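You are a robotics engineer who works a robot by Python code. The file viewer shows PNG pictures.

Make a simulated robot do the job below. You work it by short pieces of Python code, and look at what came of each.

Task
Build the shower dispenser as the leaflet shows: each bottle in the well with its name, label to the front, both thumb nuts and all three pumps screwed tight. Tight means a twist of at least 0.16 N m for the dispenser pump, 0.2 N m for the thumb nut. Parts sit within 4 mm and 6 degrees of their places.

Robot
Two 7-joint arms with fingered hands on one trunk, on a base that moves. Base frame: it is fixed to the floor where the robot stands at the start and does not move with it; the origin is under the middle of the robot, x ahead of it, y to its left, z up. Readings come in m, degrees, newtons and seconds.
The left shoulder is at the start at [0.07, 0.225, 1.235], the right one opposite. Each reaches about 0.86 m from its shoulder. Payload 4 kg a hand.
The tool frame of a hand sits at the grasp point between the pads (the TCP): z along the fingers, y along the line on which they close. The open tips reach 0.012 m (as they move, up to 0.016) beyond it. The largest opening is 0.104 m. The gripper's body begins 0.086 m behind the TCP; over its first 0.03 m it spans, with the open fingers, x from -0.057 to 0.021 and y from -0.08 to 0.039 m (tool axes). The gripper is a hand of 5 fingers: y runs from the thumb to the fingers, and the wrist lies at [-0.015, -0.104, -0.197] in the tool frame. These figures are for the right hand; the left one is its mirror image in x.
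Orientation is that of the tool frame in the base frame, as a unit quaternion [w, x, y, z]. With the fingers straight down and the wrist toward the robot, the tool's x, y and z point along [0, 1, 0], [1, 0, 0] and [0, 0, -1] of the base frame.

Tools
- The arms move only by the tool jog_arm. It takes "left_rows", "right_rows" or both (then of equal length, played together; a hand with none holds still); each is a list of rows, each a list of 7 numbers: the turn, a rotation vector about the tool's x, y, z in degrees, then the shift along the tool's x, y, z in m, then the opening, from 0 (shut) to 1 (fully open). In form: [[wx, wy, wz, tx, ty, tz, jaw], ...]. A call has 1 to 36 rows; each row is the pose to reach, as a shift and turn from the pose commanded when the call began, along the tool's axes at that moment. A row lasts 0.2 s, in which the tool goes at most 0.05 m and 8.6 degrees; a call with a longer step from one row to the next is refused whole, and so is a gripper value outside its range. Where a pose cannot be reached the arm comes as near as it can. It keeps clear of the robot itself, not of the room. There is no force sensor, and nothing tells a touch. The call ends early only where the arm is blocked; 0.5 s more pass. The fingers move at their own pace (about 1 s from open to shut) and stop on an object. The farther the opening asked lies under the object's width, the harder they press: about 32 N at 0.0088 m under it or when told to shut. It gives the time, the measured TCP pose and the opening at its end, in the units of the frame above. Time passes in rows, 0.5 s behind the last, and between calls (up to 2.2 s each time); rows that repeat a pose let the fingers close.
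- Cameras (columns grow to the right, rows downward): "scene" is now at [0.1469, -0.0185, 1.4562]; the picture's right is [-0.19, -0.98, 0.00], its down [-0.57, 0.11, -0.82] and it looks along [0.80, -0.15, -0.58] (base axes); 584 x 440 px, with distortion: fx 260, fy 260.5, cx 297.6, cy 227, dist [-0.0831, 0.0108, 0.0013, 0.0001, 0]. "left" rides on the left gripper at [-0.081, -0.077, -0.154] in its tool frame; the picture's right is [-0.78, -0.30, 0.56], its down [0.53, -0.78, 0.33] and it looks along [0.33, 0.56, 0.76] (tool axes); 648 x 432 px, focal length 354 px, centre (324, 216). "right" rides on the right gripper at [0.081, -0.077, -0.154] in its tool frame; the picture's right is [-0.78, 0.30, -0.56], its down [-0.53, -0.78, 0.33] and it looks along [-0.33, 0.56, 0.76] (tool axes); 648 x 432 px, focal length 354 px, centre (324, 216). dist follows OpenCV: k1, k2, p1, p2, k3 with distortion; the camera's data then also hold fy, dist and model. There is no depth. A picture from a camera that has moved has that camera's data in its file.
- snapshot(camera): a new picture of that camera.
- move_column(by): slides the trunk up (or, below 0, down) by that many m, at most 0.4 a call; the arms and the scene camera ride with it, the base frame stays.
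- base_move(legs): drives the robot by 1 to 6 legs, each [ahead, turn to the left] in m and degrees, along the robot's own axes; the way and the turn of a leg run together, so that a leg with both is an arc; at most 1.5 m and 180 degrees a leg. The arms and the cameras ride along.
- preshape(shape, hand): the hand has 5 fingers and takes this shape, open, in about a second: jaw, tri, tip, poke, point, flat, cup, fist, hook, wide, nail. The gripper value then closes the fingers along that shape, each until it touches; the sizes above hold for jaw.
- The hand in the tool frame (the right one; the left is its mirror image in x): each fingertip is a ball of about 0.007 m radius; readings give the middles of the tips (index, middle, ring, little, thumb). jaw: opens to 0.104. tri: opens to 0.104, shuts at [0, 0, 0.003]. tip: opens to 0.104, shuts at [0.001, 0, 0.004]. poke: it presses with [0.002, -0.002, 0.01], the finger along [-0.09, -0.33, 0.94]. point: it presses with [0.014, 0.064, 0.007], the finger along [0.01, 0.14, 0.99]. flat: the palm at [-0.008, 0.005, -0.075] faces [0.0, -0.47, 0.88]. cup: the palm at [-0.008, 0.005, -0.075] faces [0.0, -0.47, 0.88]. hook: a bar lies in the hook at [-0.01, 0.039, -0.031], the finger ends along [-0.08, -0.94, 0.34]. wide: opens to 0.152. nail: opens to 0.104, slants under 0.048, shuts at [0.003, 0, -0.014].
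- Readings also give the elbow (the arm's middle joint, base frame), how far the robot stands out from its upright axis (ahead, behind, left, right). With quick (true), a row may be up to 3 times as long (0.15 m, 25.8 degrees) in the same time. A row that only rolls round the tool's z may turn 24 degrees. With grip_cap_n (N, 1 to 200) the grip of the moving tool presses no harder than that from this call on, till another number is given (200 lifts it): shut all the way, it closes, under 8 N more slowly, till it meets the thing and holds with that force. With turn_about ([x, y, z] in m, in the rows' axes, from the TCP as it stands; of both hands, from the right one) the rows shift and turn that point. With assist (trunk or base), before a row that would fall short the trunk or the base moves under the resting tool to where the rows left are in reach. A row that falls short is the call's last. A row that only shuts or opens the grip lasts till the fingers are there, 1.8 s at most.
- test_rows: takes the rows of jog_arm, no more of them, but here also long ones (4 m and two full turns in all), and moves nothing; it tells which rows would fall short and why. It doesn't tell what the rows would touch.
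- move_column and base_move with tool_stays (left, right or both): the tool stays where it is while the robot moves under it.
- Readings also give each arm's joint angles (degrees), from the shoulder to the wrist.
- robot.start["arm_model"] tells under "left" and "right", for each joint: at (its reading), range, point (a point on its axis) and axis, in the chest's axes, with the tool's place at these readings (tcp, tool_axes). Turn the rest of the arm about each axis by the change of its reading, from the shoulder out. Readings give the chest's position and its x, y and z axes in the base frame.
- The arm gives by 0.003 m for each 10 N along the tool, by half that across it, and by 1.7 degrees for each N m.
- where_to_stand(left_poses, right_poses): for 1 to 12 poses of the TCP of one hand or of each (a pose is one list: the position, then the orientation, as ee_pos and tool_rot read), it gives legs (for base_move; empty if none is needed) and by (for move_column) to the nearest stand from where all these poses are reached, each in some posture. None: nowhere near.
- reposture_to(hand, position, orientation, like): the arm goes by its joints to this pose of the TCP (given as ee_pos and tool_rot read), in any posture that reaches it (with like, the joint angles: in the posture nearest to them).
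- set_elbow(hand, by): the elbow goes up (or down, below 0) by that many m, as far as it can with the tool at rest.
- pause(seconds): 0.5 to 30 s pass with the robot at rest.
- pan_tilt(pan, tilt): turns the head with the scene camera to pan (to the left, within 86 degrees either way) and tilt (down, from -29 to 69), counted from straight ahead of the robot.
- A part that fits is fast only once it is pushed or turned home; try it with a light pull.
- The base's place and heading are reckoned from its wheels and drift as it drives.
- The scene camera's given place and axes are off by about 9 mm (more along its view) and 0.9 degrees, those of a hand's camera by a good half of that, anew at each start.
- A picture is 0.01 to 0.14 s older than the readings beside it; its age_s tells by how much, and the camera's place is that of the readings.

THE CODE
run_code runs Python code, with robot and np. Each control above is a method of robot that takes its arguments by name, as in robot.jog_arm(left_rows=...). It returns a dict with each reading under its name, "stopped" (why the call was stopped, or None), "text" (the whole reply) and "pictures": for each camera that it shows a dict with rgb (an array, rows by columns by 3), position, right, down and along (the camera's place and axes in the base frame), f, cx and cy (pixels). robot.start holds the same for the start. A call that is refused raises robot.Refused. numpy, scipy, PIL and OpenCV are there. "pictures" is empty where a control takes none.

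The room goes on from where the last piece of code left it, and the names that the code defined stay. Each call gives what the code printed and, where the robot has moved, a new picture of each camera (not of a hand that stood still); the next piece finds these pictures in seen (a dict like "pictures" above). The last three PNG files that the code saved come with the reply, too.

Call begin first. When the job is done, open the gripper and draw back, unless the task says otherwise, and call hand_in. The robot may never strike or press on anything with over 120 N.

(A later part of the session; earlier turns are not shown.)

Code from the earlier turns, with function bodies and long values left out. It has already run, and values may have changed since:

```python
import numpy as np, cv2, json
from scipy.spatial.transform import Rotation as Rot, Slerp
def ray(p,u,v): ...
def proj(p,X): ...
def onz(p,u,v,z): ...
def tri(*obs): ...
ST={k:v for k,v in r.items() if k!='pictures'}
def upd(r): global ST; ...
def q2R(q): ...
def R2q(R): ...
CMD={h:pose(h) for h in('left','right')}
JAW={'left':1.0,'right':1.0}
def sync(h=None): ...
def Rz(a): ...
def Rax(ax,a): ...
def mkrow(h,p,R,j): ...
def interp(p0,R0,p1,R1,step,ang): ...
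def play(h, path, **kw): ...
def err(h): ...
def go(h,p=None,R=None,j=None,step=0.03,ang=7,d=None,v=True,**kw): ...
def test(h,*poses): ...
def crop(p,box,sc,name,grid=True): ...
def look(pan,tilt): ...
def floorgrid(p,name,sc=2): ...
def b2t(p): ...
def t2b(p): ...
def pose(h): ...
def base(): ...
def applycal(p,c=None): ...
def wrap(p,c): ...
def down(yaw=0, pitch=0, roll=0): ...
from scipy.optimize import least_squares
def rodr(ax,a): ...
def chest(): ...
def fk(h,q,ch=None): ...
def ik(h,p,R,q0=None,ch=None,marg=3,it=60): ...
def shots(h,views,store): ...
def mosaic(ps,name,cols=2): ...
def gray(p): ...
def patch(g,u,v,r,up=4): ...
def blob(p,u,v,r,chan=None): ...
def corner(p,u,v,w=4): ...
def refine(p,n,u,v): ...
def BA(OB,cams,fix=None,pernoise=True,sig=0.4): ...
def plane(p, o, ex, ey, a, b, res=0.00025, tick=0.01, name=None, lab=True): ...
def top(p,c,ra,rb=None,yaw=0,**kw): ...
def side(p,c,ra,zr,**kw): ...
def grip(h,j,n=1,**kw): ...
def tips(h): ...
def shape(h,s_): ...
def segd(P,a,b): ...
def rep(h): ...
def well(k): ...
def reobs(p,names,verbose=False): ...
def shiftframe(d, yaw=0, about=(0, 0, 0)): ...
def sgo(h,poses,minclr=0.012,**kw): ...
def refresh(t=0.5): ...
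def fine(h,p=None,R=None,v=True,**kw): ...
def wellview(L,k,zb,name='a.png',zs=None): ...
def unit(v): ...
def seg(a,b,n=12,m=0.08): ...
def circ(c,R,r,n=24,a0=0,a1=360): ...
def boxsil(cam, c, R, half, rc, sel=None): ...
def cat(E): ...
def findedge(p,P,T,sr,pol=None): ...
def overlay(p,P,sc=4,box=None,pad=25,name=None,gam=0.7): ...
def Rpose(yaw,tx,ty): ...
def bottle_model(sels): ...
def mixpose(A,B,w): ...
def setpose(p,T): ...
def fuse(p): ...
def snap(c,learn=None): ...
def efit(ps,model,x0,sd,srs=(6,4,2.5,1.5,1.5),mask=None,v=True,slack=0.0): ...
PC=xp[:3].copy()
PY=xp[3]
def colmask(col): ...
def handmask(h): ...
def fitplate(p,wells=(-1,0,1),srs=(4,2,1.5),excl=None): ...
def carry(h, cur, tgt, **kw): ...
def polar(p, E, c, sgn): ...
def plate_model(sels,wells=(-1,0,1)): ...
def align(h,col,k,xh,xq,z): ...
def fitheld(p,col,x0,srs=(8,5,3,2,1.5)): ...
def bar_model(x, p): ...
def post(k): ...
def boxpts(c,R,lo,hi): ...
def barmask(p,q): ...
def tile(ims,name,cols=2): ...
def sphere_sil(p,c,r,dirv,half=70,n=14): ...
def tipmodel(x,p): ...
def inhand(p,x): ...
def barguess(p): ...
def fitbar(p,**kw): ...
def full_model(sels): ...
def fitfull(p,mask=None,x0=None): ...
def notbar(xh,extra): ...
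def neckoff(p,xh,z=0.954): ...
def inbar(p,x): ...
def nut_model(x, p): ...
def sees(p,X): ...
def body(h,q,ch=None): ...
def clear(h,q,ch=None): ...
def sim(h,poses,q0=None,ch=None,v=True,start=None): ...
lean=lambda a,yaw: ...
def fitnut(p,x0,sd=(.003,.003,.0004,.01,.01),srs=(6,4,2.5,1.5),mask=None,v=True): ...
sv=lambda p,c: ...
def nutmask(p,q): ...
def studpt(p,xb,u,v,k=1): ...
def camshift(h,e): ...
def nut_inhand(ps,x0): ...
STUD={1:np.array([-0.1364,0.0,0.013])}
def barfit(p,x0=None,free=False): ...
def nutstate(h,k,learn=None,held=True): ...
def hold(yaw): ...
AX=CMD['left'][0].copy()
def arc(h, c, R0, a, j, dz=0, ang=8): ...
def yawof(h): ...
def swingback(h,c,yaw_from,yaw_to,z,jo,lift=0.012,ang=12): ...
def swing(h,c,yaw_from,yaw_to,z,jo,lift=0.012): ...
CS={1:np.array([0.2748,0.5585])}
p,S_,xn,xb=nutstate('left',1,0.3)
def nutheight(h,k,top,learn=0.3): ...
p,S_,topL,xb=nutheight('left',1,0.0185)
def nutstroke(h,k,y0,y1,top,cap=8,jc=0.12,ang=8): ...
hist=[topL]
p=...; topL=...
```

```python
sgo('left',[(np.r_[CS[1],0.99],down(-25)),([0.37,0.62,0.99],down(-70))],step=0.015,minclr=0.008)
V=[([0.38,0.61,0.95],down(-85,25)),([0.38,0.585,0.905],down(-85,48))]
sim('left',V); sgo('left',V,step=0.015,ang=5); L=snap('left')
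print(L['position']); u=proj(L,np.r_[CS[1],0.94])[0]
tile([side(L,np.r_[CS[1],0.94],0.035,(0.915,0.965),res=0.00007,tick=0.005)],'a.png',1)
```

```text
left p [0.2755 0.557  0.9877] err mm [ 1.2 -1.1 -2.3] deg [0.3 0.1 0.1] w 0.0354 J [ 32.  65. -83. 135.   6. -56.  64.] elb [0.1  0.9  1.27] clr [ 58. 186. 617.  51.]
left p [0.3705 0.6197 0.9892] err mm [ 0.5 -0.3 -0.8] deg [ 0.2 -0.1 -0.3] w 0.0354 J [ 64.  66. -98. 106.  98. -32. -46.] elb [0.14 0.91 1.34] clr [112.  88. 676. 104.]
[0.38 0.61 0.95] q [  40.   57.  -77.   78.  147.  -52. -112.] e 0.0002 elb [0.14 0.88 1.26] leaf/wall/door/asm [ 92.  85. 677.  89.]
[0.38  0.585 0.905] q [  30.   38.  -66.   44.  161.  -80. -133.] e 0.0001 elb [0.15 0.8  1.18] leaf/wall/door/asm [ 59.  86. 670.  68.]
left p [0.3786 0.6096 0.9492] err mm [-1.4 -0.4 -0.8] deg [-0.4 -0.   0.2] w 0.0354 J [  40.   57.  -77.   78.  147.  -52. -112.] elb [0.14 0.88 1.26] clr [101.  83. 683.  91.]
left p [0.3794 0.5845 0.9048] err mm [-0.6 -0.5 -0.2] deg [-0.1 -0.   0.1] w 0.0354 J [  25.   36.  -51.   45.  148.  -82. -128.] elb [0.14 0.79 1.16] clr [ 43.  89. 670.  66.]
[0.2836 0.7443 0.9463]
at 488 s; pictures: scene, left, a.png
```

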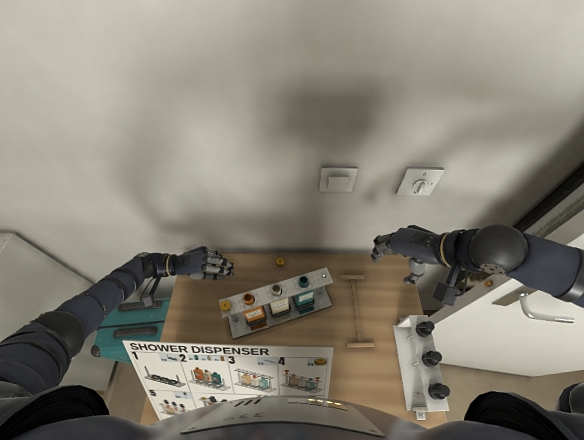

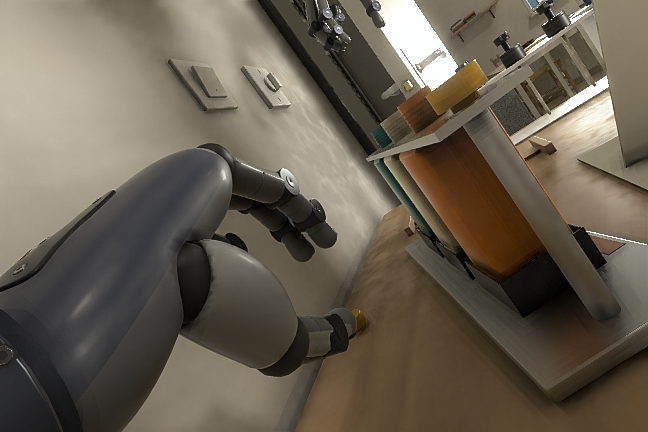

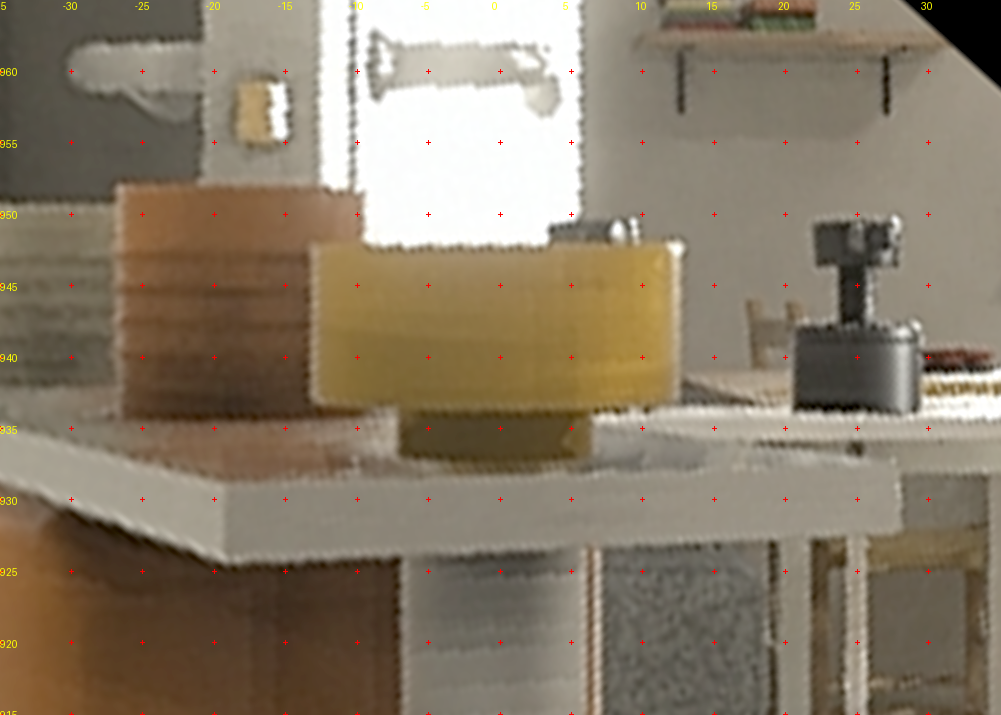

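```python
def raycast(p,uv):
    uv=np.atleast_2d(uv); D=((uv[:,0]-p['cx'])/p['f'])[:,None]*p['right']+((uv[:,1]-p['cy'])/p['f'])[:,None]*p['down']+p['along']; o=p['position']
    best=np.full(len(uv),np.inf); R=Rz(PY)
    bx=[(PC+[0,0,0.1225],R,[0.0243,0.152,0.0025]),(PC-[0,0,0.004],R,[0.05,0.155,0.004]),(np.array([0.25,0.385,0.785]),np.eye(3),[0.26,0.4,0.015]),(np.array([0.625,0.4,1.]),np.eye(3),[0.1,2,1.5])]
    for k in(-1,0,1): bx+=[(well(k)+[0,0,0.06],R,[0.0243,0.0243,0.06]),(well(k)+[0,0,0.013],R,[0.0285,0.0285,0.013]),(well(k)+[0,0,0.13],R,[0.011,0.011,0.016])]
    for c,Rb,hf in bx:
        oo=Rb.T@(o-c); dd=D@Rb; t1=(-np.array(hf)-oo)/dd; t2=(np.array(hf)-oo)/dd
        tn=np.minimum(t1,t2).max(1); tf=np.maximum(t1,t2).min(1); best=np.where((tn<tf)&(tn>0),np.minimum(best,tn),best)
    return o+D*best[:,None],np.isfinite(best)
def relmotion(a,b,about,excl=None,v=True):
    # motion of the camera from picture a to b: (mm at 'about', degrees), table axes
    h=a['cam']; g=[cv2.cvtColor(x['rgb'],cv2.COLOR_RGB2GRAY).astype(np.float32) for x in(a,b)]
    m=np.full((432,648),255,np.uint8); poly=np.array([(0,432),(0,275),(95,185),(160,135),(220,130),(310,165),(350,215),(375,260),(378,345),(290,392),(185,350),(150,432)])
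    if h=='right': poly=np.c_[648-poly[:,0],poly[:,1]]
    cv2.fillPoly(m,[poly.astype(np.int32)],0)
    if excl is not None: m[excl]=0
    g=[np.clip(128+60*(np.log(x+8)-cv2.GaussianBlur(np.log(x+8),(0,0),8))*3,0,255).astype(np.uint8) for x in g]
    f=cv2.goodFeaturesToTrack(g[0],400,0.02,6,mask=m,blockSize=7)
    X,ok=raycast(a,f[:,0]+0.5); f=f[ok]; X=X[ok]
    f0=(proj(b,X)-0.5).astype(np.float32)[:,None]
    f2,st,_=cv2.calcOpticalFlowPyrLK(g[0],g[1],f,f0.copy(),winSize=(17,17),maxLevel=2,flags=cv2.OPTFLOW_USE_INITIAL_FLOW); ok=st[:,0]>0
    X=X[ok];q=f2[ok,0]+0.5; about=np.array(about)
    res=lambda x: (proj(a,(X-about-x[:3]/1000)@Rot.from_rotvec(np.radians(x[3:])).as_matrix()+about)-q).ravel()
    s_=least_squares(res,np.zeros(6)); s_=least_squares(res,s_.x,loss='cauchy',f_scale=0.15)
    if v: print('moved mm',s_.x[:3].round(2),'deg',s_.x[3:].round(3),'n',len(X),'med %.2f'%np.median(abs(s_.fun)))
    return s_.x
def nutangle(p,k,top,xb=None):
    xb=barfit(p) if xb is None else xb; c=xb[:3]+Rz(xb[3])@STUD[k]; c[2]=xb[2]+top
    return top_(p,c,0.018,res=0.00007,tick=0)
top_=top
sgo('left',[([0.38,0.61,0.95],down(-85,25)),([0.37,0.62,0.99],down(-70)),(np.r_[CS[1],0.99],down(-20))],step=0.015,ang=6,minclr=0.008)
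go('left',np.r_[CS[1],0.947],down(-20),j=0.33,step=0.01); pA,S_,t0,xb=nutheight('left',1,0.0145); print(t0)
def twist(h,c,a,cap,jc=0.10,jo=0.33):
    p0=snap(h); grip(h,jc,n=3,grip_cap_n=cap); p1=snap(h); w=ST[h+'_width']
    play(h,arc(h,c,CMD[h][1],a,jc,ang=3)); p2=snap(h); w2=ST[h+'_width']; tp=tips(h)[[0,1,4],:2].ravel()*1000
    grip(h,jo,n=3); p3=snap(h); t=CMD[h][0]
    print('cap',cap,'w',w,w2,'tips',tp); m0=relmotion(p0,p1,p0['T'][0]); m1=relmotion(p2,p3,t)
    print('   torque about %.2f N m'%(-m1[5]/1.7))
    return p0,p1,p2,p3
ps=twist('left',CS[1],-20,8)
tile([nutangle(p,1,0.0148) for p in ps],'a.png',4)
```

```text
left p [0.38   0.6085 0.9511] err mm [-0.  -1.5  1.1] deg [ 0.2 -0.2  0. ] w 0.0354 J [  24.   53.  -50.   79.  128.  -59. -102.] elb [0.11 0.86 1.22] clr [100.  84. 682.  91.]
left p [0.3707 0.6192 0.9907] err mm [ 0.7 -0.8  0.7] deg [-0.1 -0.2 -0.3] w 0.0354 J [ 36.  64. -63. 106.  89. -44. -45.] elb [0.11 0.9  1.28] clr [111.  88. 675. 104.]
left p [0.2728 0.5576 0.9903] err mm [-1.5 -0.5  0.3] deg [-0.2 -0.   0.1] w 0.0354 J [  7.  60. -55. 136.   7. -61.  54.] elb [0.04 0.89 1.23] clr [ 55. 187. 610.  56.]
left p [0.2749 0.5567 0.9472] err mm [ 0.6 -1.3  0.2] deg [-0.3  0.  -0.1] w 0.0354 J [  6.  57. -58. 129.   2. -56.  56.] elb [0.04 0.88 1.21] clr [ 24. 187. 609.  20.]
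0.014583848672568234
cap 8 w 0.0221 0.0214 tips [ -8.2  14.6   8.8  17.3  -3.4 -15.6]
moved mm [-0.77  0.36 -0.99] deg [-0.049  0.049 -0.005] n 214 med 0.07
moved mm [1.66 0.23 0.23] deg [ 0.041 -0.086 -0.156] n 166 med 0.09
   torque about 0.09 N m
at 499 s; pictures: scene, left, a.png
```

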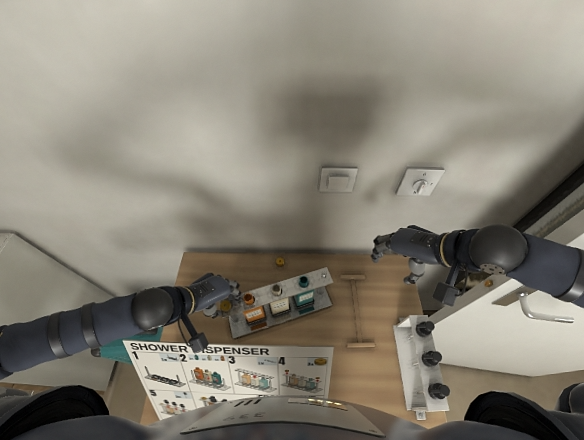

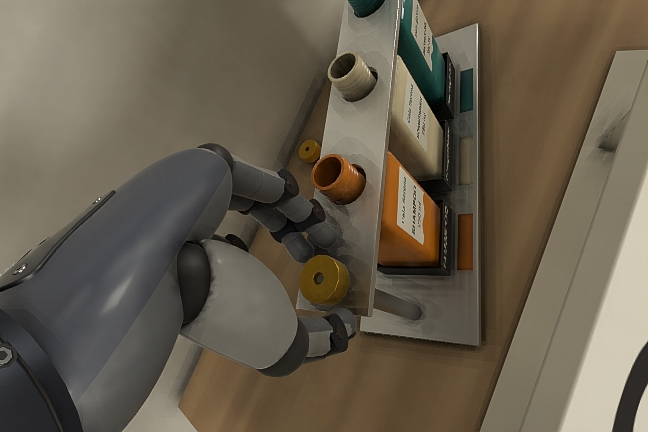

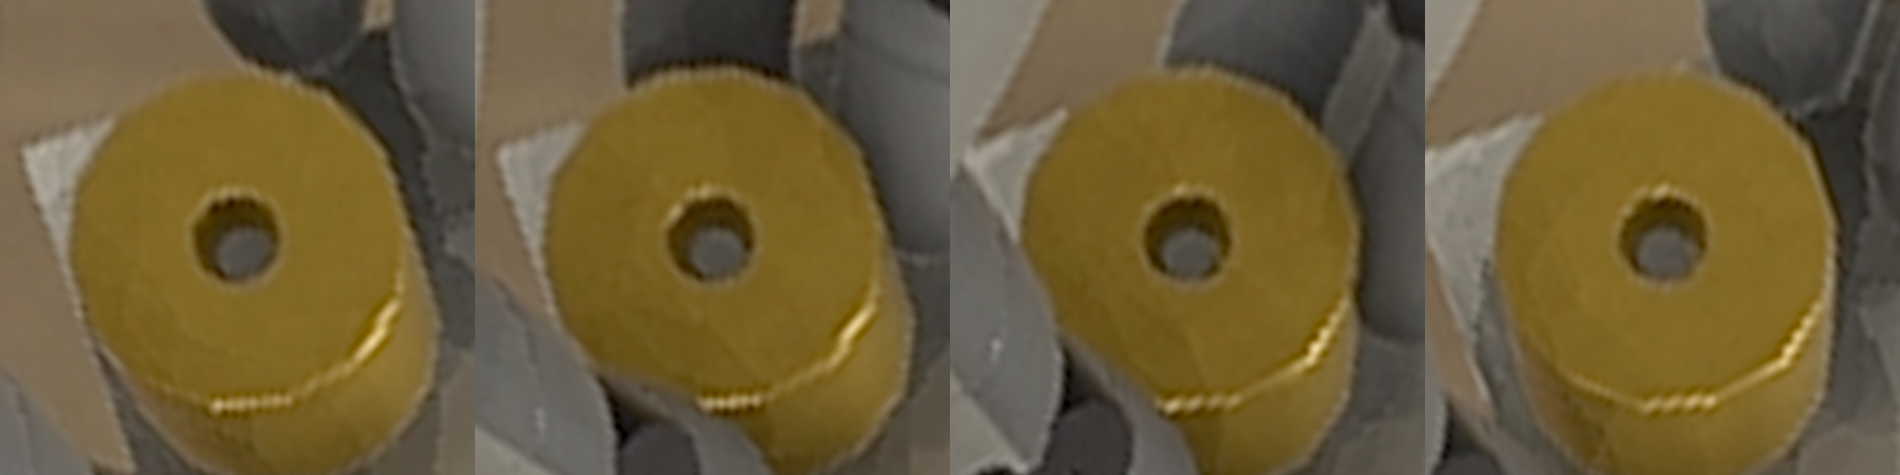

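```python
def facet(p,k,top=0.0148,N=12):
    xb=barfit(p); c=xb[:3]+Rz(xb[3])@STUD[k]; c[2]=xb[2]+top
    P,T=circ(c,np.eye(3),0.0127,144); q,n,ok=findedge(p,P,T,2.5)
    X=np.array([onz(p,a,b,c[2]) for a,b in q])-c; th=np.arctan2(X[:,1],X[:,0]); r=np.hypot(X[:,0],X[:,1])*1000
    A=np.c_[np.ones(len(th)),np.cos(th),np.sin(th),np.cos(2*th),np.sin(2*th),np.cos(N*th),np.sin(N*th)][ok]
    s_=least_squares(lambda x:A@x-r[ok],[12.7,0,0,0,0,0,0],loss='cauchy',f_scale=0.1)
    return round((np.degrees(np.arctan2(s_.x[6],s_.x[5]))/N-xb[3])%(360/N),1),round(np.hypot(*s_.x[5:]),2)
print([facet(p,1) for p in ps])
swing('left',CS[1],-40,-15,0.947,0.33,lift=0.004)
ps=twist('left',CS[1],-35,22); print([facet(p,1) for p in ps])
tile([nutangle(p,1,0.0148) for p in ps],'a.png',4)
```

```text
[(np.float64(10.5), np.float64(0.06)), (np.float64(15.0), np.float64(0.09)), (np.float64(28.8), np.float64(0.02)), (np.float64(23.7), np.float64(0.08))]
cap 22 w 0.0189 0.0178 tips [ -8.   17.4   9.3  12.7  -5.1 -14.3]
moved mm [-0.63  0.57 -0.45] deg [ 0.022  0.019 -0.064] n 204 med 0.10
moved mm [-0.81 -2.2   0.18] deg [-0.058  0.012 -0.728] n 168 med 0.09
   torque about 0.43 N m
[(np.float64(13.1), np.float64(0.07)), (np.float64(24.6), np.float64(0.04)), (np.float64(13.4), np.float64(0.09)), (np.float64(14.3), np.float64(0.04))]
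at 507 s; pictures: scene, left, a.png
```

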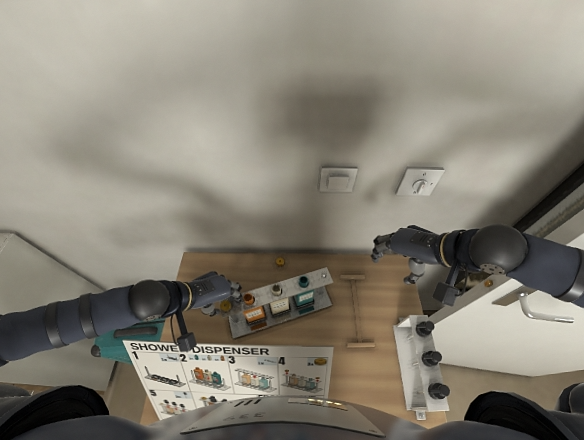

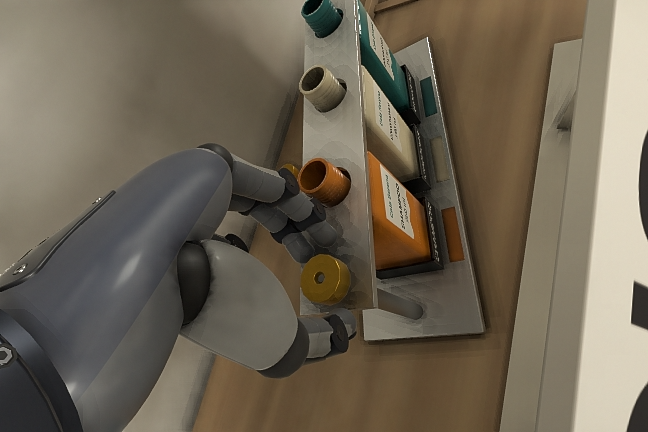

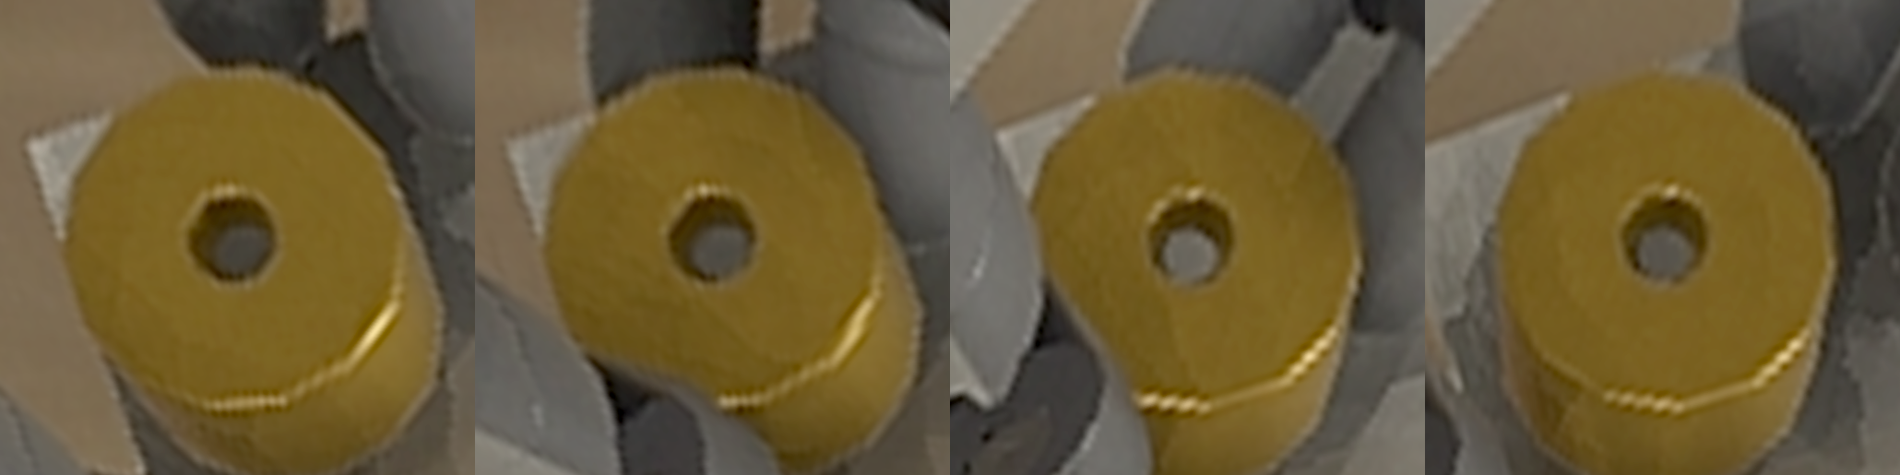

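```python
for N in(14,16): print(N,[facet(p,1,N=N) for p in ps])
go('left',d=[0,0,0.05],step=0.012)
sgo('left',[([0.38,0.58,1.0],down(-80))],step=0.02); shape('left','tip'); grip('left',0.4)
Rl=lean(14,-88); ZN=0.8145
SR=post(-1); print(SR)
sim('left',[([0.44,0.5,0.97],Rl),([0.46,0.45,0.88],Rl),([0.469,0.437,0.814],Rl),([0.44,0.5,0.82],Rl),([0.42,0.64,0.82],Rl),([0.42,0.64,0.99],down(-70))]+[([0.366,0.305,0.99],down(-70))]+[([0.366,0.305,0.947],down(a)) for a in(-50,-30,-100,-150,-170)]);
```

```text
14 [(np.float64(11.1), np.float64(0.09)), (np.float64(11.2), np.float64(0.1)), (np.float64(2.0), np.float64(0.11)), (np.float64(0.1), np.float64(0.1))]
16 [(np.float64(13.1), np.float64(0.03)), (np.float64(13.3), np.float64(0.04)), (np.float64(12.3), np.float64(0.04)), (np.float64(11.7), np.float64(0.02))]
left p [0.2735 0.5586 0.9954] err mm [-0.8  0.5 -1.6] deg [ 0.2 -0.1 -0.1] w 0.0361 J [ 24.  68. -67. 132.  34. -41.  20.] elb [0.07 0.91 1.28] clr [ 73. 186. 618.  54.]
left p [0.3813 0.5799 1.    ] err mm [ 1.3 -0.1  0. ] deg [ 0.2  0.1 -0.1] w 0.0361 J [ 47.  58. -73. 103.  92. -48. -50.] elb [0.15 0.88 1.28] clr [133.  79. 636.  95.]
[0.3659 0.305  0.8079]
[0.44 0.5  0.97] q [ 48.  44. -76.  95.  79. -41. -53.] e 0.0000 elb [0.2  0.83 1.24] leaf/wall/door/asm [130.  38. 566.  90.]
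[0.46 0.45 0.88] q [ 44.  29. -78.  75.  79. -35. -62.] e 0.0000 elb [0.22 0.76 1.19] leaf/wall/door/asm [ 87.  18. 522.  46.]
[0.469 0.437 0.814] q [ 40.  20. -76.  56.  89. -32. -80.] e 0.0000 elb [0.22 0.7  1.17] leaf/wall/door/asm [ 55.   9. 512.  11.]
[0.44 0.5  0.82] q [ 37.  31. -75.  68.  90. -32. -81.] e 0.0000 elb [0.19 0.76 1.17] leaf/wall/door/asm [ 53.  19. 530.  10.]
[0.42 0.64 0.82] q [  30.   44.  -65.   67.  107.  -39. -105.] e 0.0000 elb [0.14 0.82 1.19] leaf/wall/door/asm [ 54.  42. 592.  18.]
[0.42 0.64 0.99] q [ 46.  60. -69.  94.  98. -46. -53.] e 0.0000 elb [0.14 0.89 1.28] leaf/wall/door/asm [ 90.  39. 700.  94.]
[0.366 0.305 0.99 ] q [ 48.  20. -79.  99.  47. -54.   6.] e 0.0000 elb [0.25 0.7  1.19] leaf/wall/door/asm [ 96.  43. 364.  59.]
[0.366 0.305 0.947] q [ 38.  17. -77.  98.  24. -57.  28.] e 0.0000 elb [0.21 0.69 1.15] leaf/wall/door/asm [ 42.  93. 367.  26.]
[0.366 0.305 0.947] q [ 31.  13. -73.  99.   7. -69.  47.] e 0.0000 elb [0.18 0.66 1.13] leaf/wall/door/asm [  9.  97. 365.  28.]
[0.366 0.305 0.947] q [ 55.  16. -88.  82.  82. -48. -43.] e 0.0002 elb [0.27 0.68 1.22] leaf/wall/door/asm [ 20.  80. 360.  24.]
[0.366 0.305 0.947] q [  59.   -1.  -88.   55.  101.  -79. -101.] e 0.0000 elb [0.29 0.59 1.24] leaf/wall/door/asm [131.   5. 359.  31.]
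[0.366 0.305 0.947] q [  61.   -9.  -91.   44.  100.  -89. -120.] e 0.0000 elb [0.29 0.54 1.25] leaf/wall/door/asm [160.  -4. 358.  39.]
at 513 s; pictures: scene, left
```

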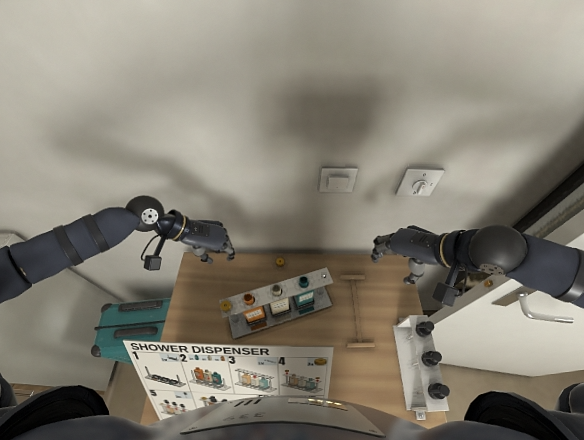

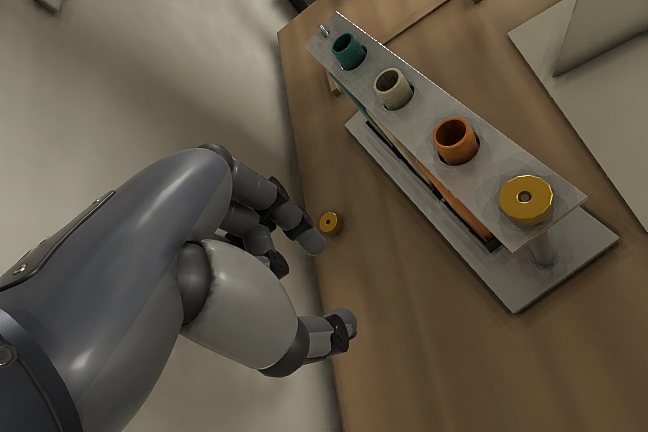

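```python
sgo('left',[([0.45,0.5,0.98],Rl),([0.466,0.45,0.9],Rl)],step=0.015,ang=4,minclr=0.008); L=snap('left',learn=0.4)
x=fitnut(L,[0.469,0.437,ZN,0,0])
sgo('left',[([x[0]-0.001,x[1],0.83],Rl)],step=0.008,minclr=0.006); L=snap('left',learn=0.3)
x=fitnut(L,x)
Rp=snap('right')
tile([overlay(L,nut_model(x,L)[0],4,pad=60),crop(Rp,(0,0,330,260),2.5,None)],'a.png')
```

```text
left p [0.4505 0.5004 0.9794] err mm [ 0.5  0.4 -0.6] deg [ 0.3 -0.1 -0.2] w 0.0386 J [ 51.  44. -76.  95.  80. -42. -53.] elb [0.21 0.82 1.25] clr [147.  28. 569. 105.]
left p [0.4672 0.45   0.8974] err mm [ 1.2 -0.  -2.6] deg [ 0.4  0.1 -0.1] w 0.0386 J [ 46.  30. -78.  78.  79. -37. -59.] elb [0.22 0.76 1.2 ] clr [ 97.  12. 524.  65.]
fit [ 0.4707  0.4366  0.8146 -0.     -0.    ] inl 80/82 
left p [0.4701 0.438  0.8306] err mm [0.4 1.4 0.6] deg [-0.2  0.2 -0.2] w 0.0386 J [ 41.  22. -75.  61.  86. -33. -75.] elb [0.22 0.71 1.17] clr [ 60.   8. 514.  19.]
fit [ 0.469   0.4371  0.8145  0.     -0.0001] inl 81/82
at 520 s; pictures: scene, left, a.png
```

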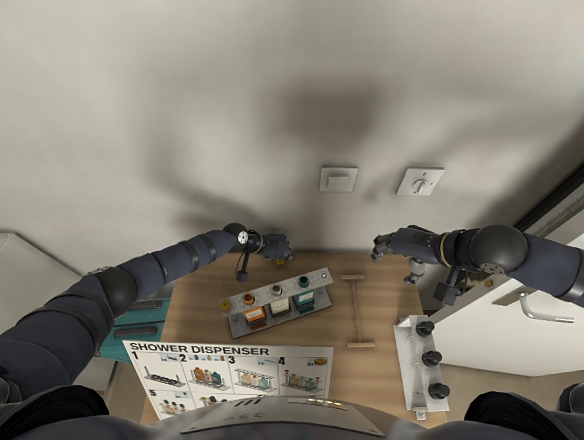

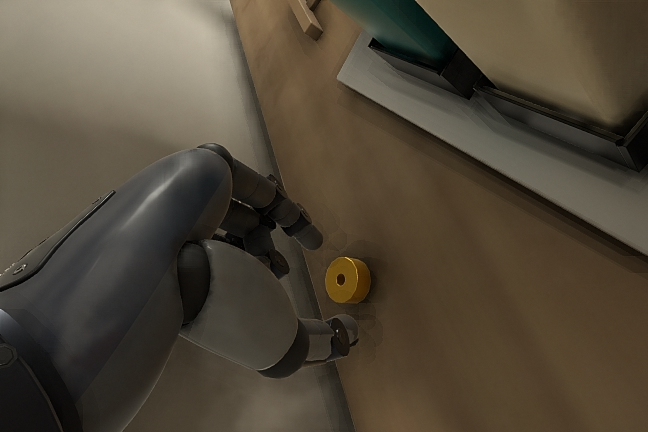

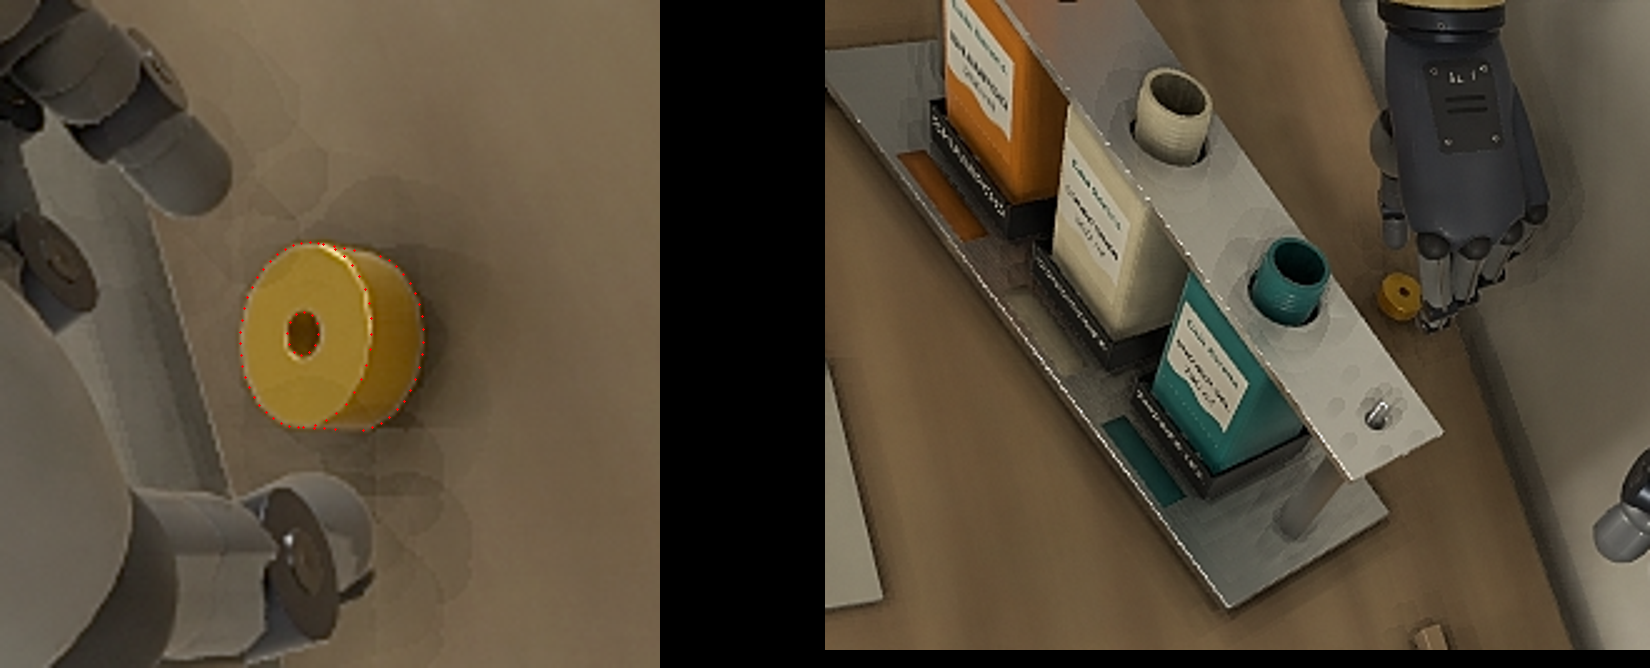

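```python
c=np.r_[x[0]+0.0003,x[1],0.8098]-Rl@np.array([0,0,0.004])
go('left',c,step=0.004)
grip('left',0.17,n=4,grip_cap_n=6); print(ST['left_width'],tips('left')[[0,4]].ravel()*1000)
go('left',d=[0,0,0.006],step=0.003); Lc=snap('left')
x2=fitnut(Lc,x+[0,0,0.006,0,0],sd=(.003,.003,.003,8,8)); a=crop(Lc,(250,190,430,370),3.4,None)
assert 0.018<ST['left_width']<0.027 and abs(x2[2]-0.8205)<0.003 and np.hypot(*x2[3:])<8
z=CMD['left'][0][2]
sgo('left',[([0.46,0.56,z],Rl),([0.42,0.66,z],Rl)],step=0.012,minclr=0.006)
go('left',d=[0,0,-0.0062],step=0.002); grip('left',0.4,n=2)
go('left',d=[0,0,0.03],step=0.01); go('left',[0.42,0.66,0.85],down(-80),step=0.01,ang=4)
shape('left','tri'); grip('left',0.4)
L=snap('left',learn=0.4); x=fitnut(L,[0.421,0.66,ZN,0,0])
go('left',[x[0],x[1],0.828],step=0.008); L=snap('left',learn=0.3); x=fitnut(L,x)
go('left',np.r_[x[:2],0.8142],step=0.004); La=snap('left')
grip('left',0.12,n=4,grip_cap_n=10); print(ST['left_width'],tips('left')[[0,1,4]].ravel()*1000)
go('left',d=[0,0,0.01],step=0.003); Lc=snap('left')
NH=nut_inhand([Lc],[0,0,0.0003,0,0])
tile([a,crop(La,(250,190,430,370),3.4,None),crop(Lc,(250,190,430,370),3.4,None)],'a.png',3)
```

```text
left p [0.4687 0.4365 0.8139] err mm [ 0.4 -0.6  0.2] deg [-0.2  0.  -0.2] w 0.0386 J [ 40.  20. -74.  57.  88. -33. -80.] elb [0.21 0.7  1.16] clr [ 52.   9. 513.  12.]
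0.0214 [ -0.4  15.3   4.1  -1.5 -19.1   2.4]
left p [0.4679 0.4373 0.8196] err mm [-0.4  0.2 -0.1] deg [-0.2  0.  -0.2] w 0.0209 J [ 41.  21. -76.  58.  89. -32. -78.] elb [0.22 0.71 1.17] clr [ 59.   9. 513.  15.]
fit [ 0.4682  0.4381  0.8192  2.1067 -0.1254] inl 67/82 
left p [0.4589 0.5605 0.8203] err mm [-1.1  0.5  0.6] deg [-0.2  0.1 -0.2] w 0.0209 J [ 36.  34. -69.  62. 101. -37. -96.] elb [0.18 0.78 1.18] clr [ 62.  18. 630.  55.]
left p [0.4191 0.6588 0.8193] err mm [-0.9 -1.2 -0.4] deg [-0.3  0.2 -0.2] w 0.0209 J [  28.   44.  -61.   65.  108.  -42. -109.] elb [0.13 0.83 1.19] clr [ 75.  58. 714.  97.]
left p [0.4194 0.6603 0.8136] err mm [-0.6  0.3  0.1] deg [-0.3  0.2 -0.2] w 0.0217 J [  28.   44.  -60.   63.  109.  -42. -110.] elb [0.14 0.82 1.18] clr [ 72.  57. 714.  98.]
left p [0.4193 0.6603 0.8435] err mm [-0.7  0.3  0. ] deg [-0.1  0.1 -0.2] w 0.0416 J [  30.   48.  -63.   71.  108.  -41. -104.] elb [0.13 0.84 1.21] clr [ 91.  58. 713.  97.]
left p [0.4189 0.6598 0.8494] err mm [-1.1 -0.2 -0.6] deg [ 0.2 -0.1  0.1] w 0.0416 J [ 36.  45. -66.  65. 107. -50. -88.] elb [0.16 0.83 1.21] clr [104.  40. 714. 118.]
fit [0.4189 0.6625 0.8143 0.     0.    ] inl 75/82 
left p [0.4186 0.6629 0.8288] err mm [-0.3  0.4  0.8] deg [ 0.1 -0.1  0. ] w 0.0426 J [ 35.  42. -65.  59. 108. -50. -93.] elb [0.16 0.82 1.2 ] clr [ 90.  40. 713. 119.]
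fit [0.419  0.6616 0.8143 0.     0.    ] inl 80/82 
left p [0.4188 0.6625 0.8143] err mm [-0.3  0.9  0.1] deg [ 0.1 -0.   0. ] w 0.0426 J [ 34.  40. -64.  55. 108. -50. -95.] elb [0.16 0.81 1.19] clr [ 80.  41. 713. 118.]
0.022 [ -9.9  16.3   3.2   8.6  16.4   2.5  -0.2 -16.9   2.5]
left p [0.4193 0.6631 0.8238] err mm [ 0.3  1.5 -0.4] deg [ 0.1 -0.   0. ] w 0.022 J [ 34.  42. -64.  58. 108. -50. -93.] elb [0.16 0.81 1.2 ] clr [ 87.  40. 714. 119.]
fit [-0.0008 -0.0004  0.0003 -0.1091  0.5633] inl 62/82
at 542 s; pictures: scene, left, a.png
```

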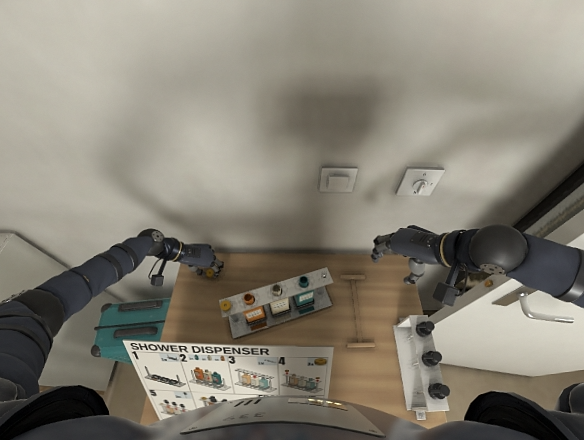

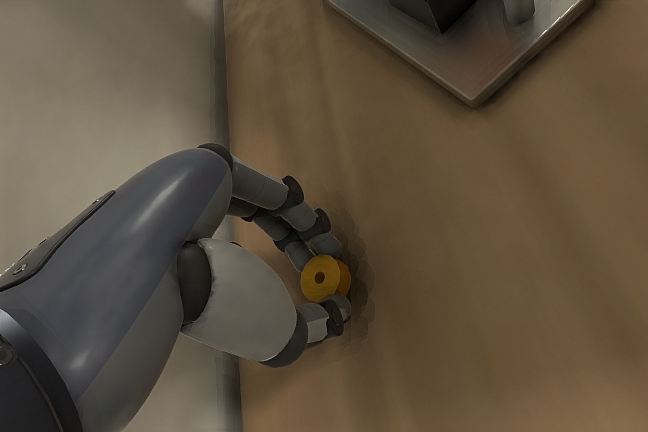

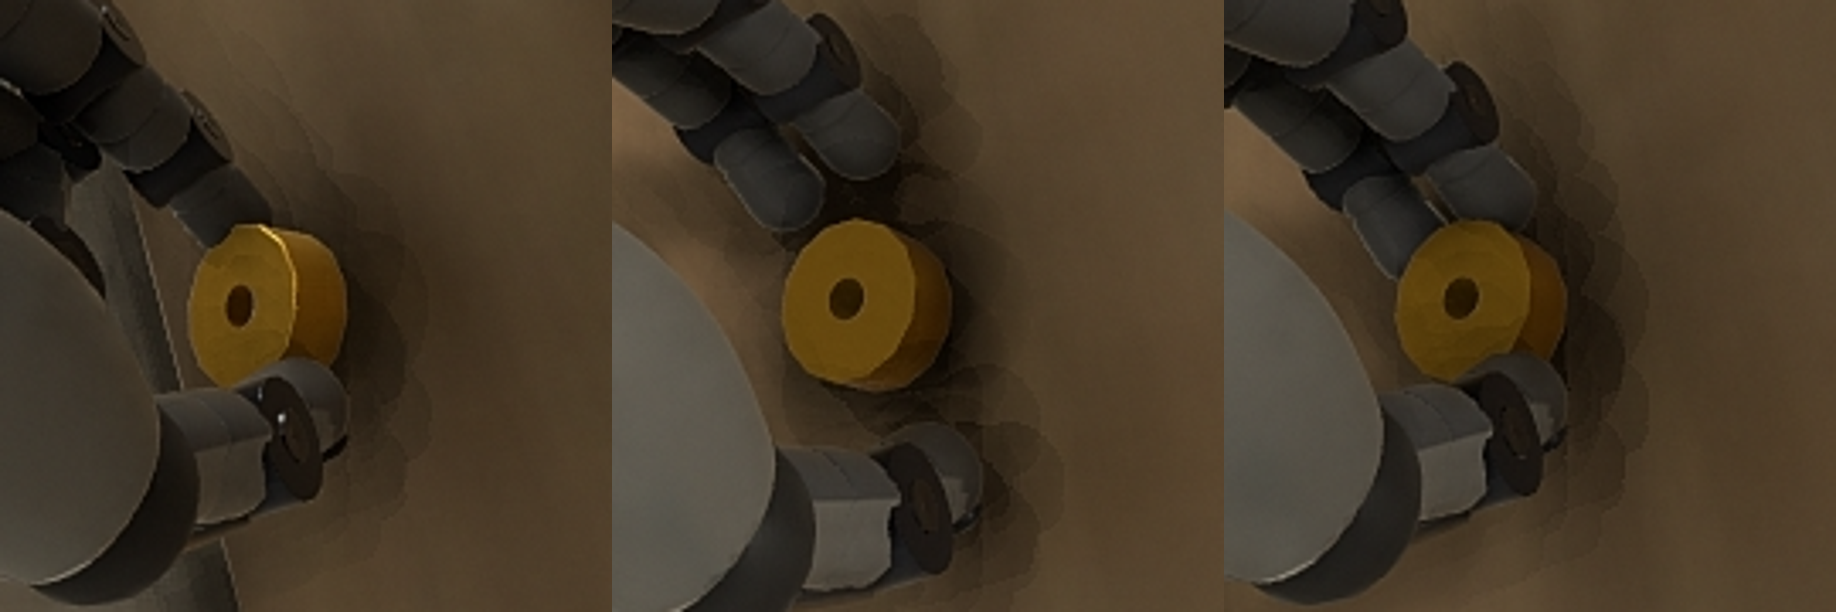

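```python
sgo('right',[([0.29,0.13,1.08],down(45))],step=0.015); Rp=snap('right',learn=0.4)
sgo('left',[([0.41,0.65,0.995],down(-75)),([0.366,0.305,0.995],down(-60))],step=0.02); L1=snap('left',learn=0.4)
sgo('left',[([0.366,0.305,0.99],down(-40))],step=0.02,ang=5); L2=snap('left',learn=0.4)
PS=[Rp,L1,L2]; XB=[barfit(p) for p in PS]; print(XB)
tile([overlay(p,bar_model(x,p)[0],1.5,box=(100,50,500,432) if p['cam']=='left' else (0,0,400,382)) for p,x in zip(PS,XB)]+[plane(inbar(p,x),[0.135,0,0.013],[1,0,0],[0,1,0],(-0.015,0.015),(-0.015,0.015),res=0.00005,tick=0.005) for p,x in zip(PS,XB)],'a.png',3)
```

```text
right p [0.2908 0.1284 1.0815] err mm [ 0.8 -1.6  1.5] deg [0.  0.  0.1] w 0.0637 J [ 41.  90. -72. 137.  58. -33.  13.] elb [ 0.03 -0.17  1.39] clr [197. 135. 113. 201.]
left p [0.4094 0.6503 0.9949] err mm [-0.6  0.3 -0.1] deg [-0.1  0.1  0.1] w 0.022 J [ 44.  62. -66.  94. 101. -51. -60.] elb [0.13 0.89 1.28] clr [149.  48. 711. 143.]
left p [0.3665 0.3054 0.9954] err mm [0.5 0.4 0.4] deg [-0.  -0.2  0.2] w 0.0222 J [ 43.  19. -75. 103.  36. -60.  17.] elb [0.23 0.7  1.17] clr [ 70.  85. 369.  69.]
left p [0.3648 0.3057 0.99  ] err mm [-1.2  0.7  0. ] deg [-0.2  0.1 -0. ] w 0.022 J [ 37.  16. -73. 105.  18. -70.  38.] elb [0.21 0.68 1.15] clr [ 37.  93. 380.  66.]
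[array([  0.3197,   0.431 ,   0.9327, -70.6018,  -0.0013,   0.0017]), array([  0.3198,   0.4305,   0.933 , -70.5938,  -0.0006,   0.0004]), array([  0.3205,   0.4298,   0.933 , -70.655 ,   0.0002,   0.0009])]
at 552 s; pictures: scene, right, left, a.png
```

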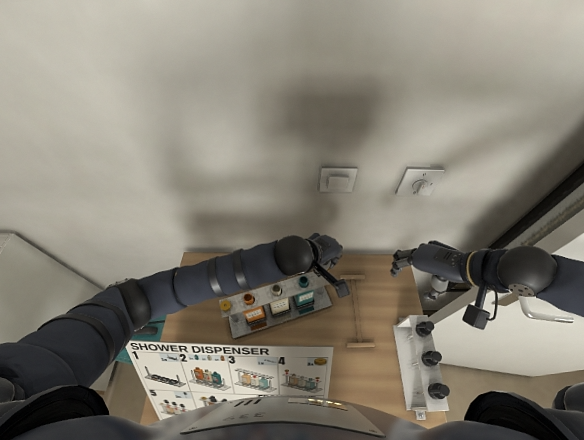

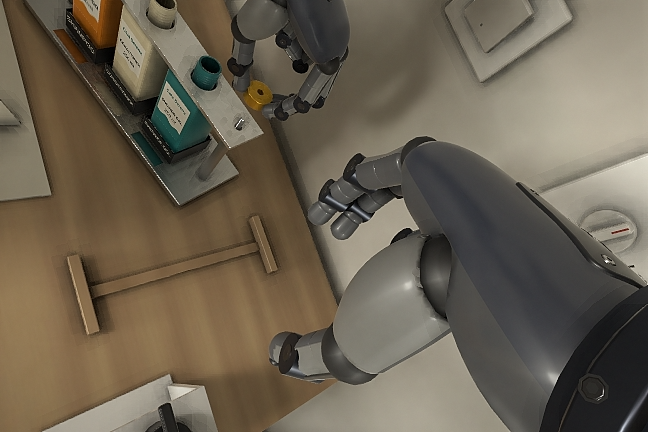

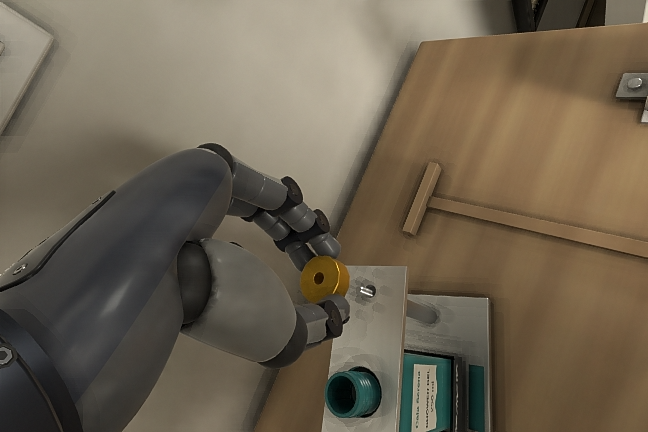

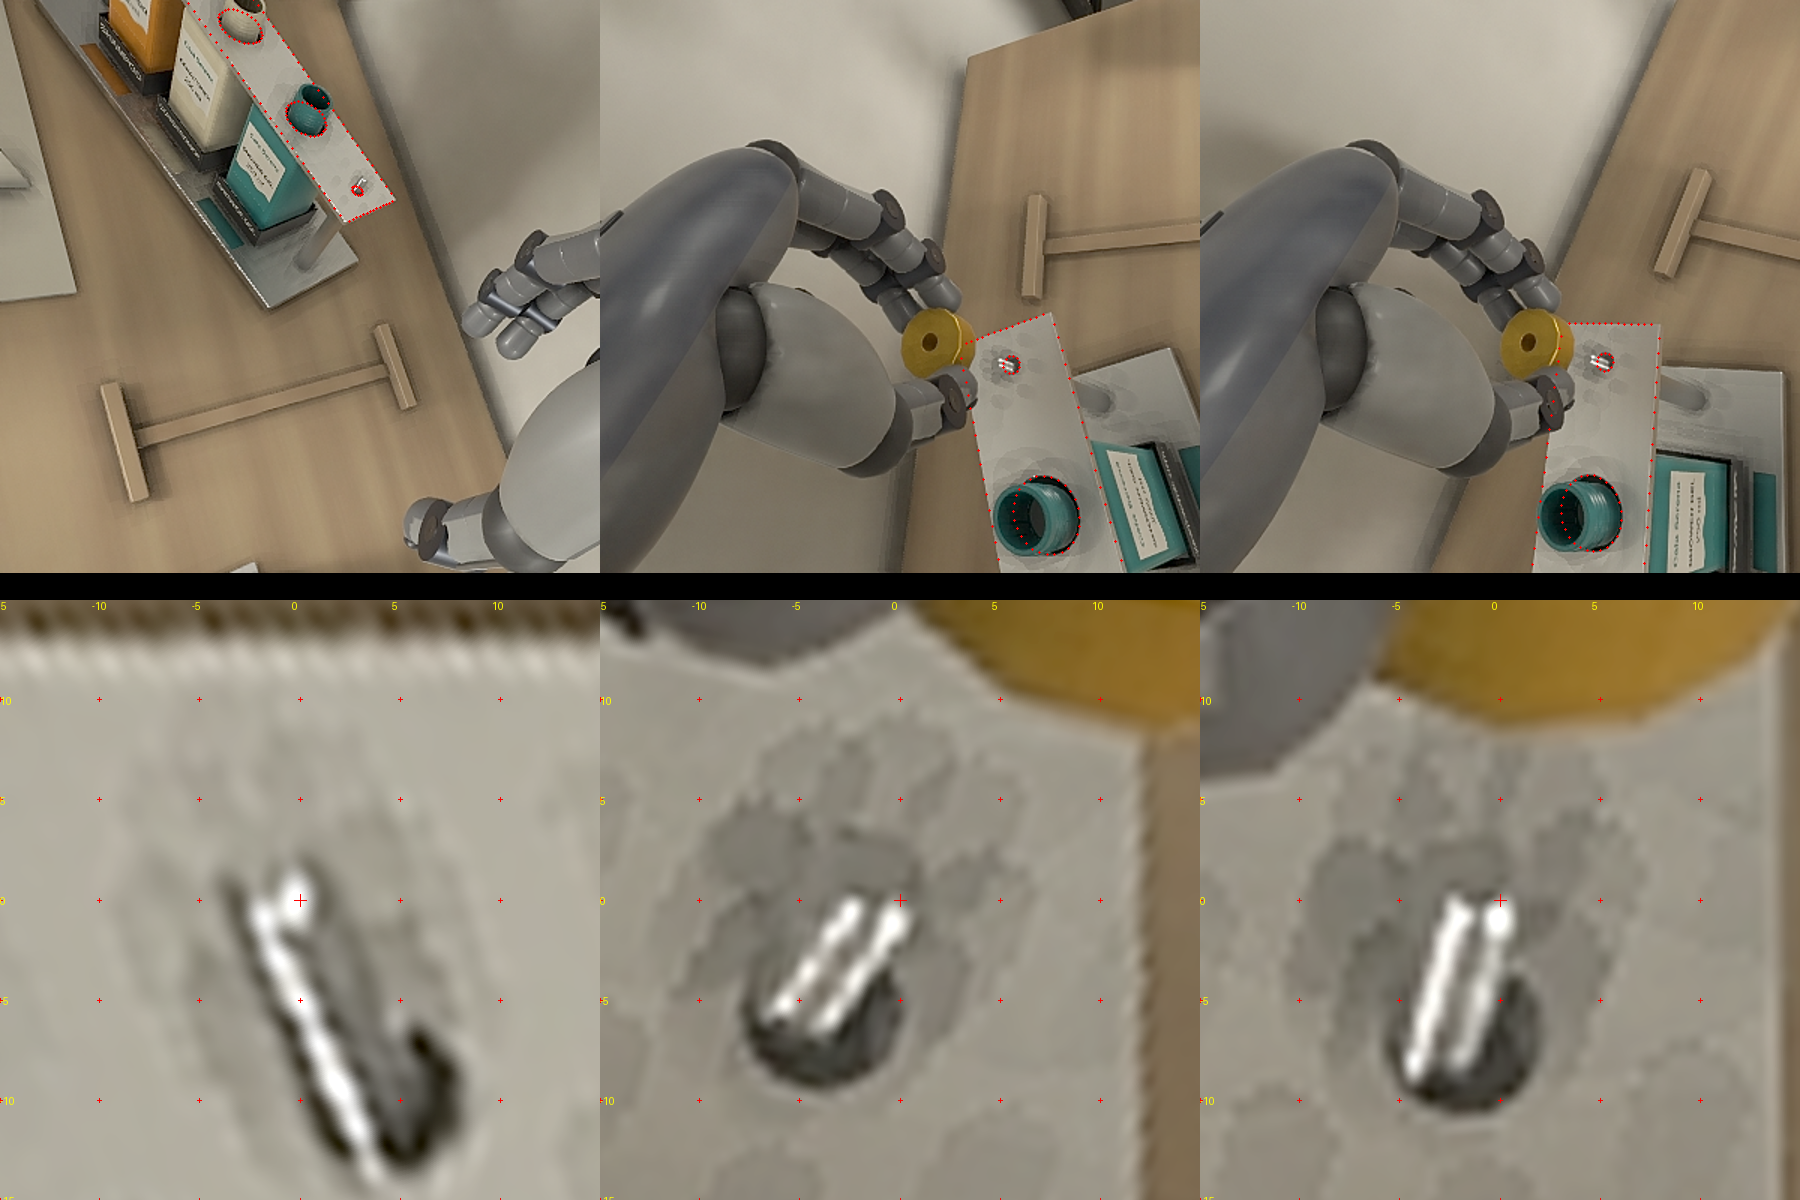

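```python
STUD[-1]=np.array([0.134,0.0013,0.013])
go('left',R=down(-48)); keep=CMD['left']
r=upd(robot.set_elbow(hand='left',by=0.05)); refresh(); sync('left'); p=snap('left',learn=0.5); rep('left')
go('left',[0.3657,0.3042,0.976],down(-48),step=0.006); p,S_,xn,xb=nutstate('left',-1,0.3)
go('left',d=np.r_[(S_-xn[:3])[:2],-0.011],step=0.004); p,S_,xn,xb=nutstate('left',-1,0.3)
go('left',d=np.r_[(S_-xn[:3])[:2]*0.8,-0.002],step=0.002,v=False); p,S_,xn,xb=nutstate('left',-1)
Rp=snap('right')
tile([overlay(p,np.vstack([bar_model(xb,p)[0],nut_model(xn,p)[0]]),3.5,box=(250,200,480,432)),crop(Rp,(190,60,300,170),7,None)],'a.png')
```

```text
left p [0.3647 0.3059 0.9902] err mm [-0.8  0.9  0.2] deg [0.1 0.1 0.2] w 0.0221 J [ 39.  17. -74. 104.  25. -65.  30.] elb [0.22 0.69 1.16] clr [ 49.  90. 375.  66.]
left p [0.3651 0.3051 0.9914] err mm [0.1 0.2 0.3] deg [ 0. -0.  0.] w 0.0224 J [ 53.  20. -89. 104.  29. -59.  44.] elb [0.26 0.7  1.21] clr [100.  90. 375.  65.]
left p [0.3658 0.3049 0.976 ] err mm [0.1 0.7 0. ] deg [ 0.  -0.2  0.1] w 0.0224 J [ 51.  19. -90. 102.  27. -57.  44.] elb [0.26 0.7  1.21] clr [ 89.  95. 375.  51.]
tcp-stud [ 0.8  1.4 28.7] nuttop-stud [ 0.6  2.  28.6] tilt [-1.2  3.9] | on axis: top over bar 42.23 side 2.0 w 0.0224 barz 0.9343 yaw -70.93
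left p [0.3659 0.3022 0.9645] err mm [ 0.8 -0.3 -0.4] deg [ 0.1 -0.   0. ] w 0.0224 J [ 50.  18. -90. 100.  26. -56.  44.] elb [0.26 0.69 1.2 ] clr [ 83.  95. 373.  43.]
tcp-stud [ 1.  -1.1 18.9] nuttop-stud [ 0.6 -0.6 19. ] tilt [-0.2  3.8] | on axis: top over bar 32.90 side 0.5 w 0.0224 barz 0.9331 yaw -70.77
tcp-stud [-0.9 -0.5 15.8] nuttop-stud [-1.3 -0.  16. ] tilt [1.  3.1] | on axis: top over bar 27.28 side 0.1 w 0.0224 barz 0.9328 yaw -70.63
at 557 s; pictures: scene, left, a.png
```

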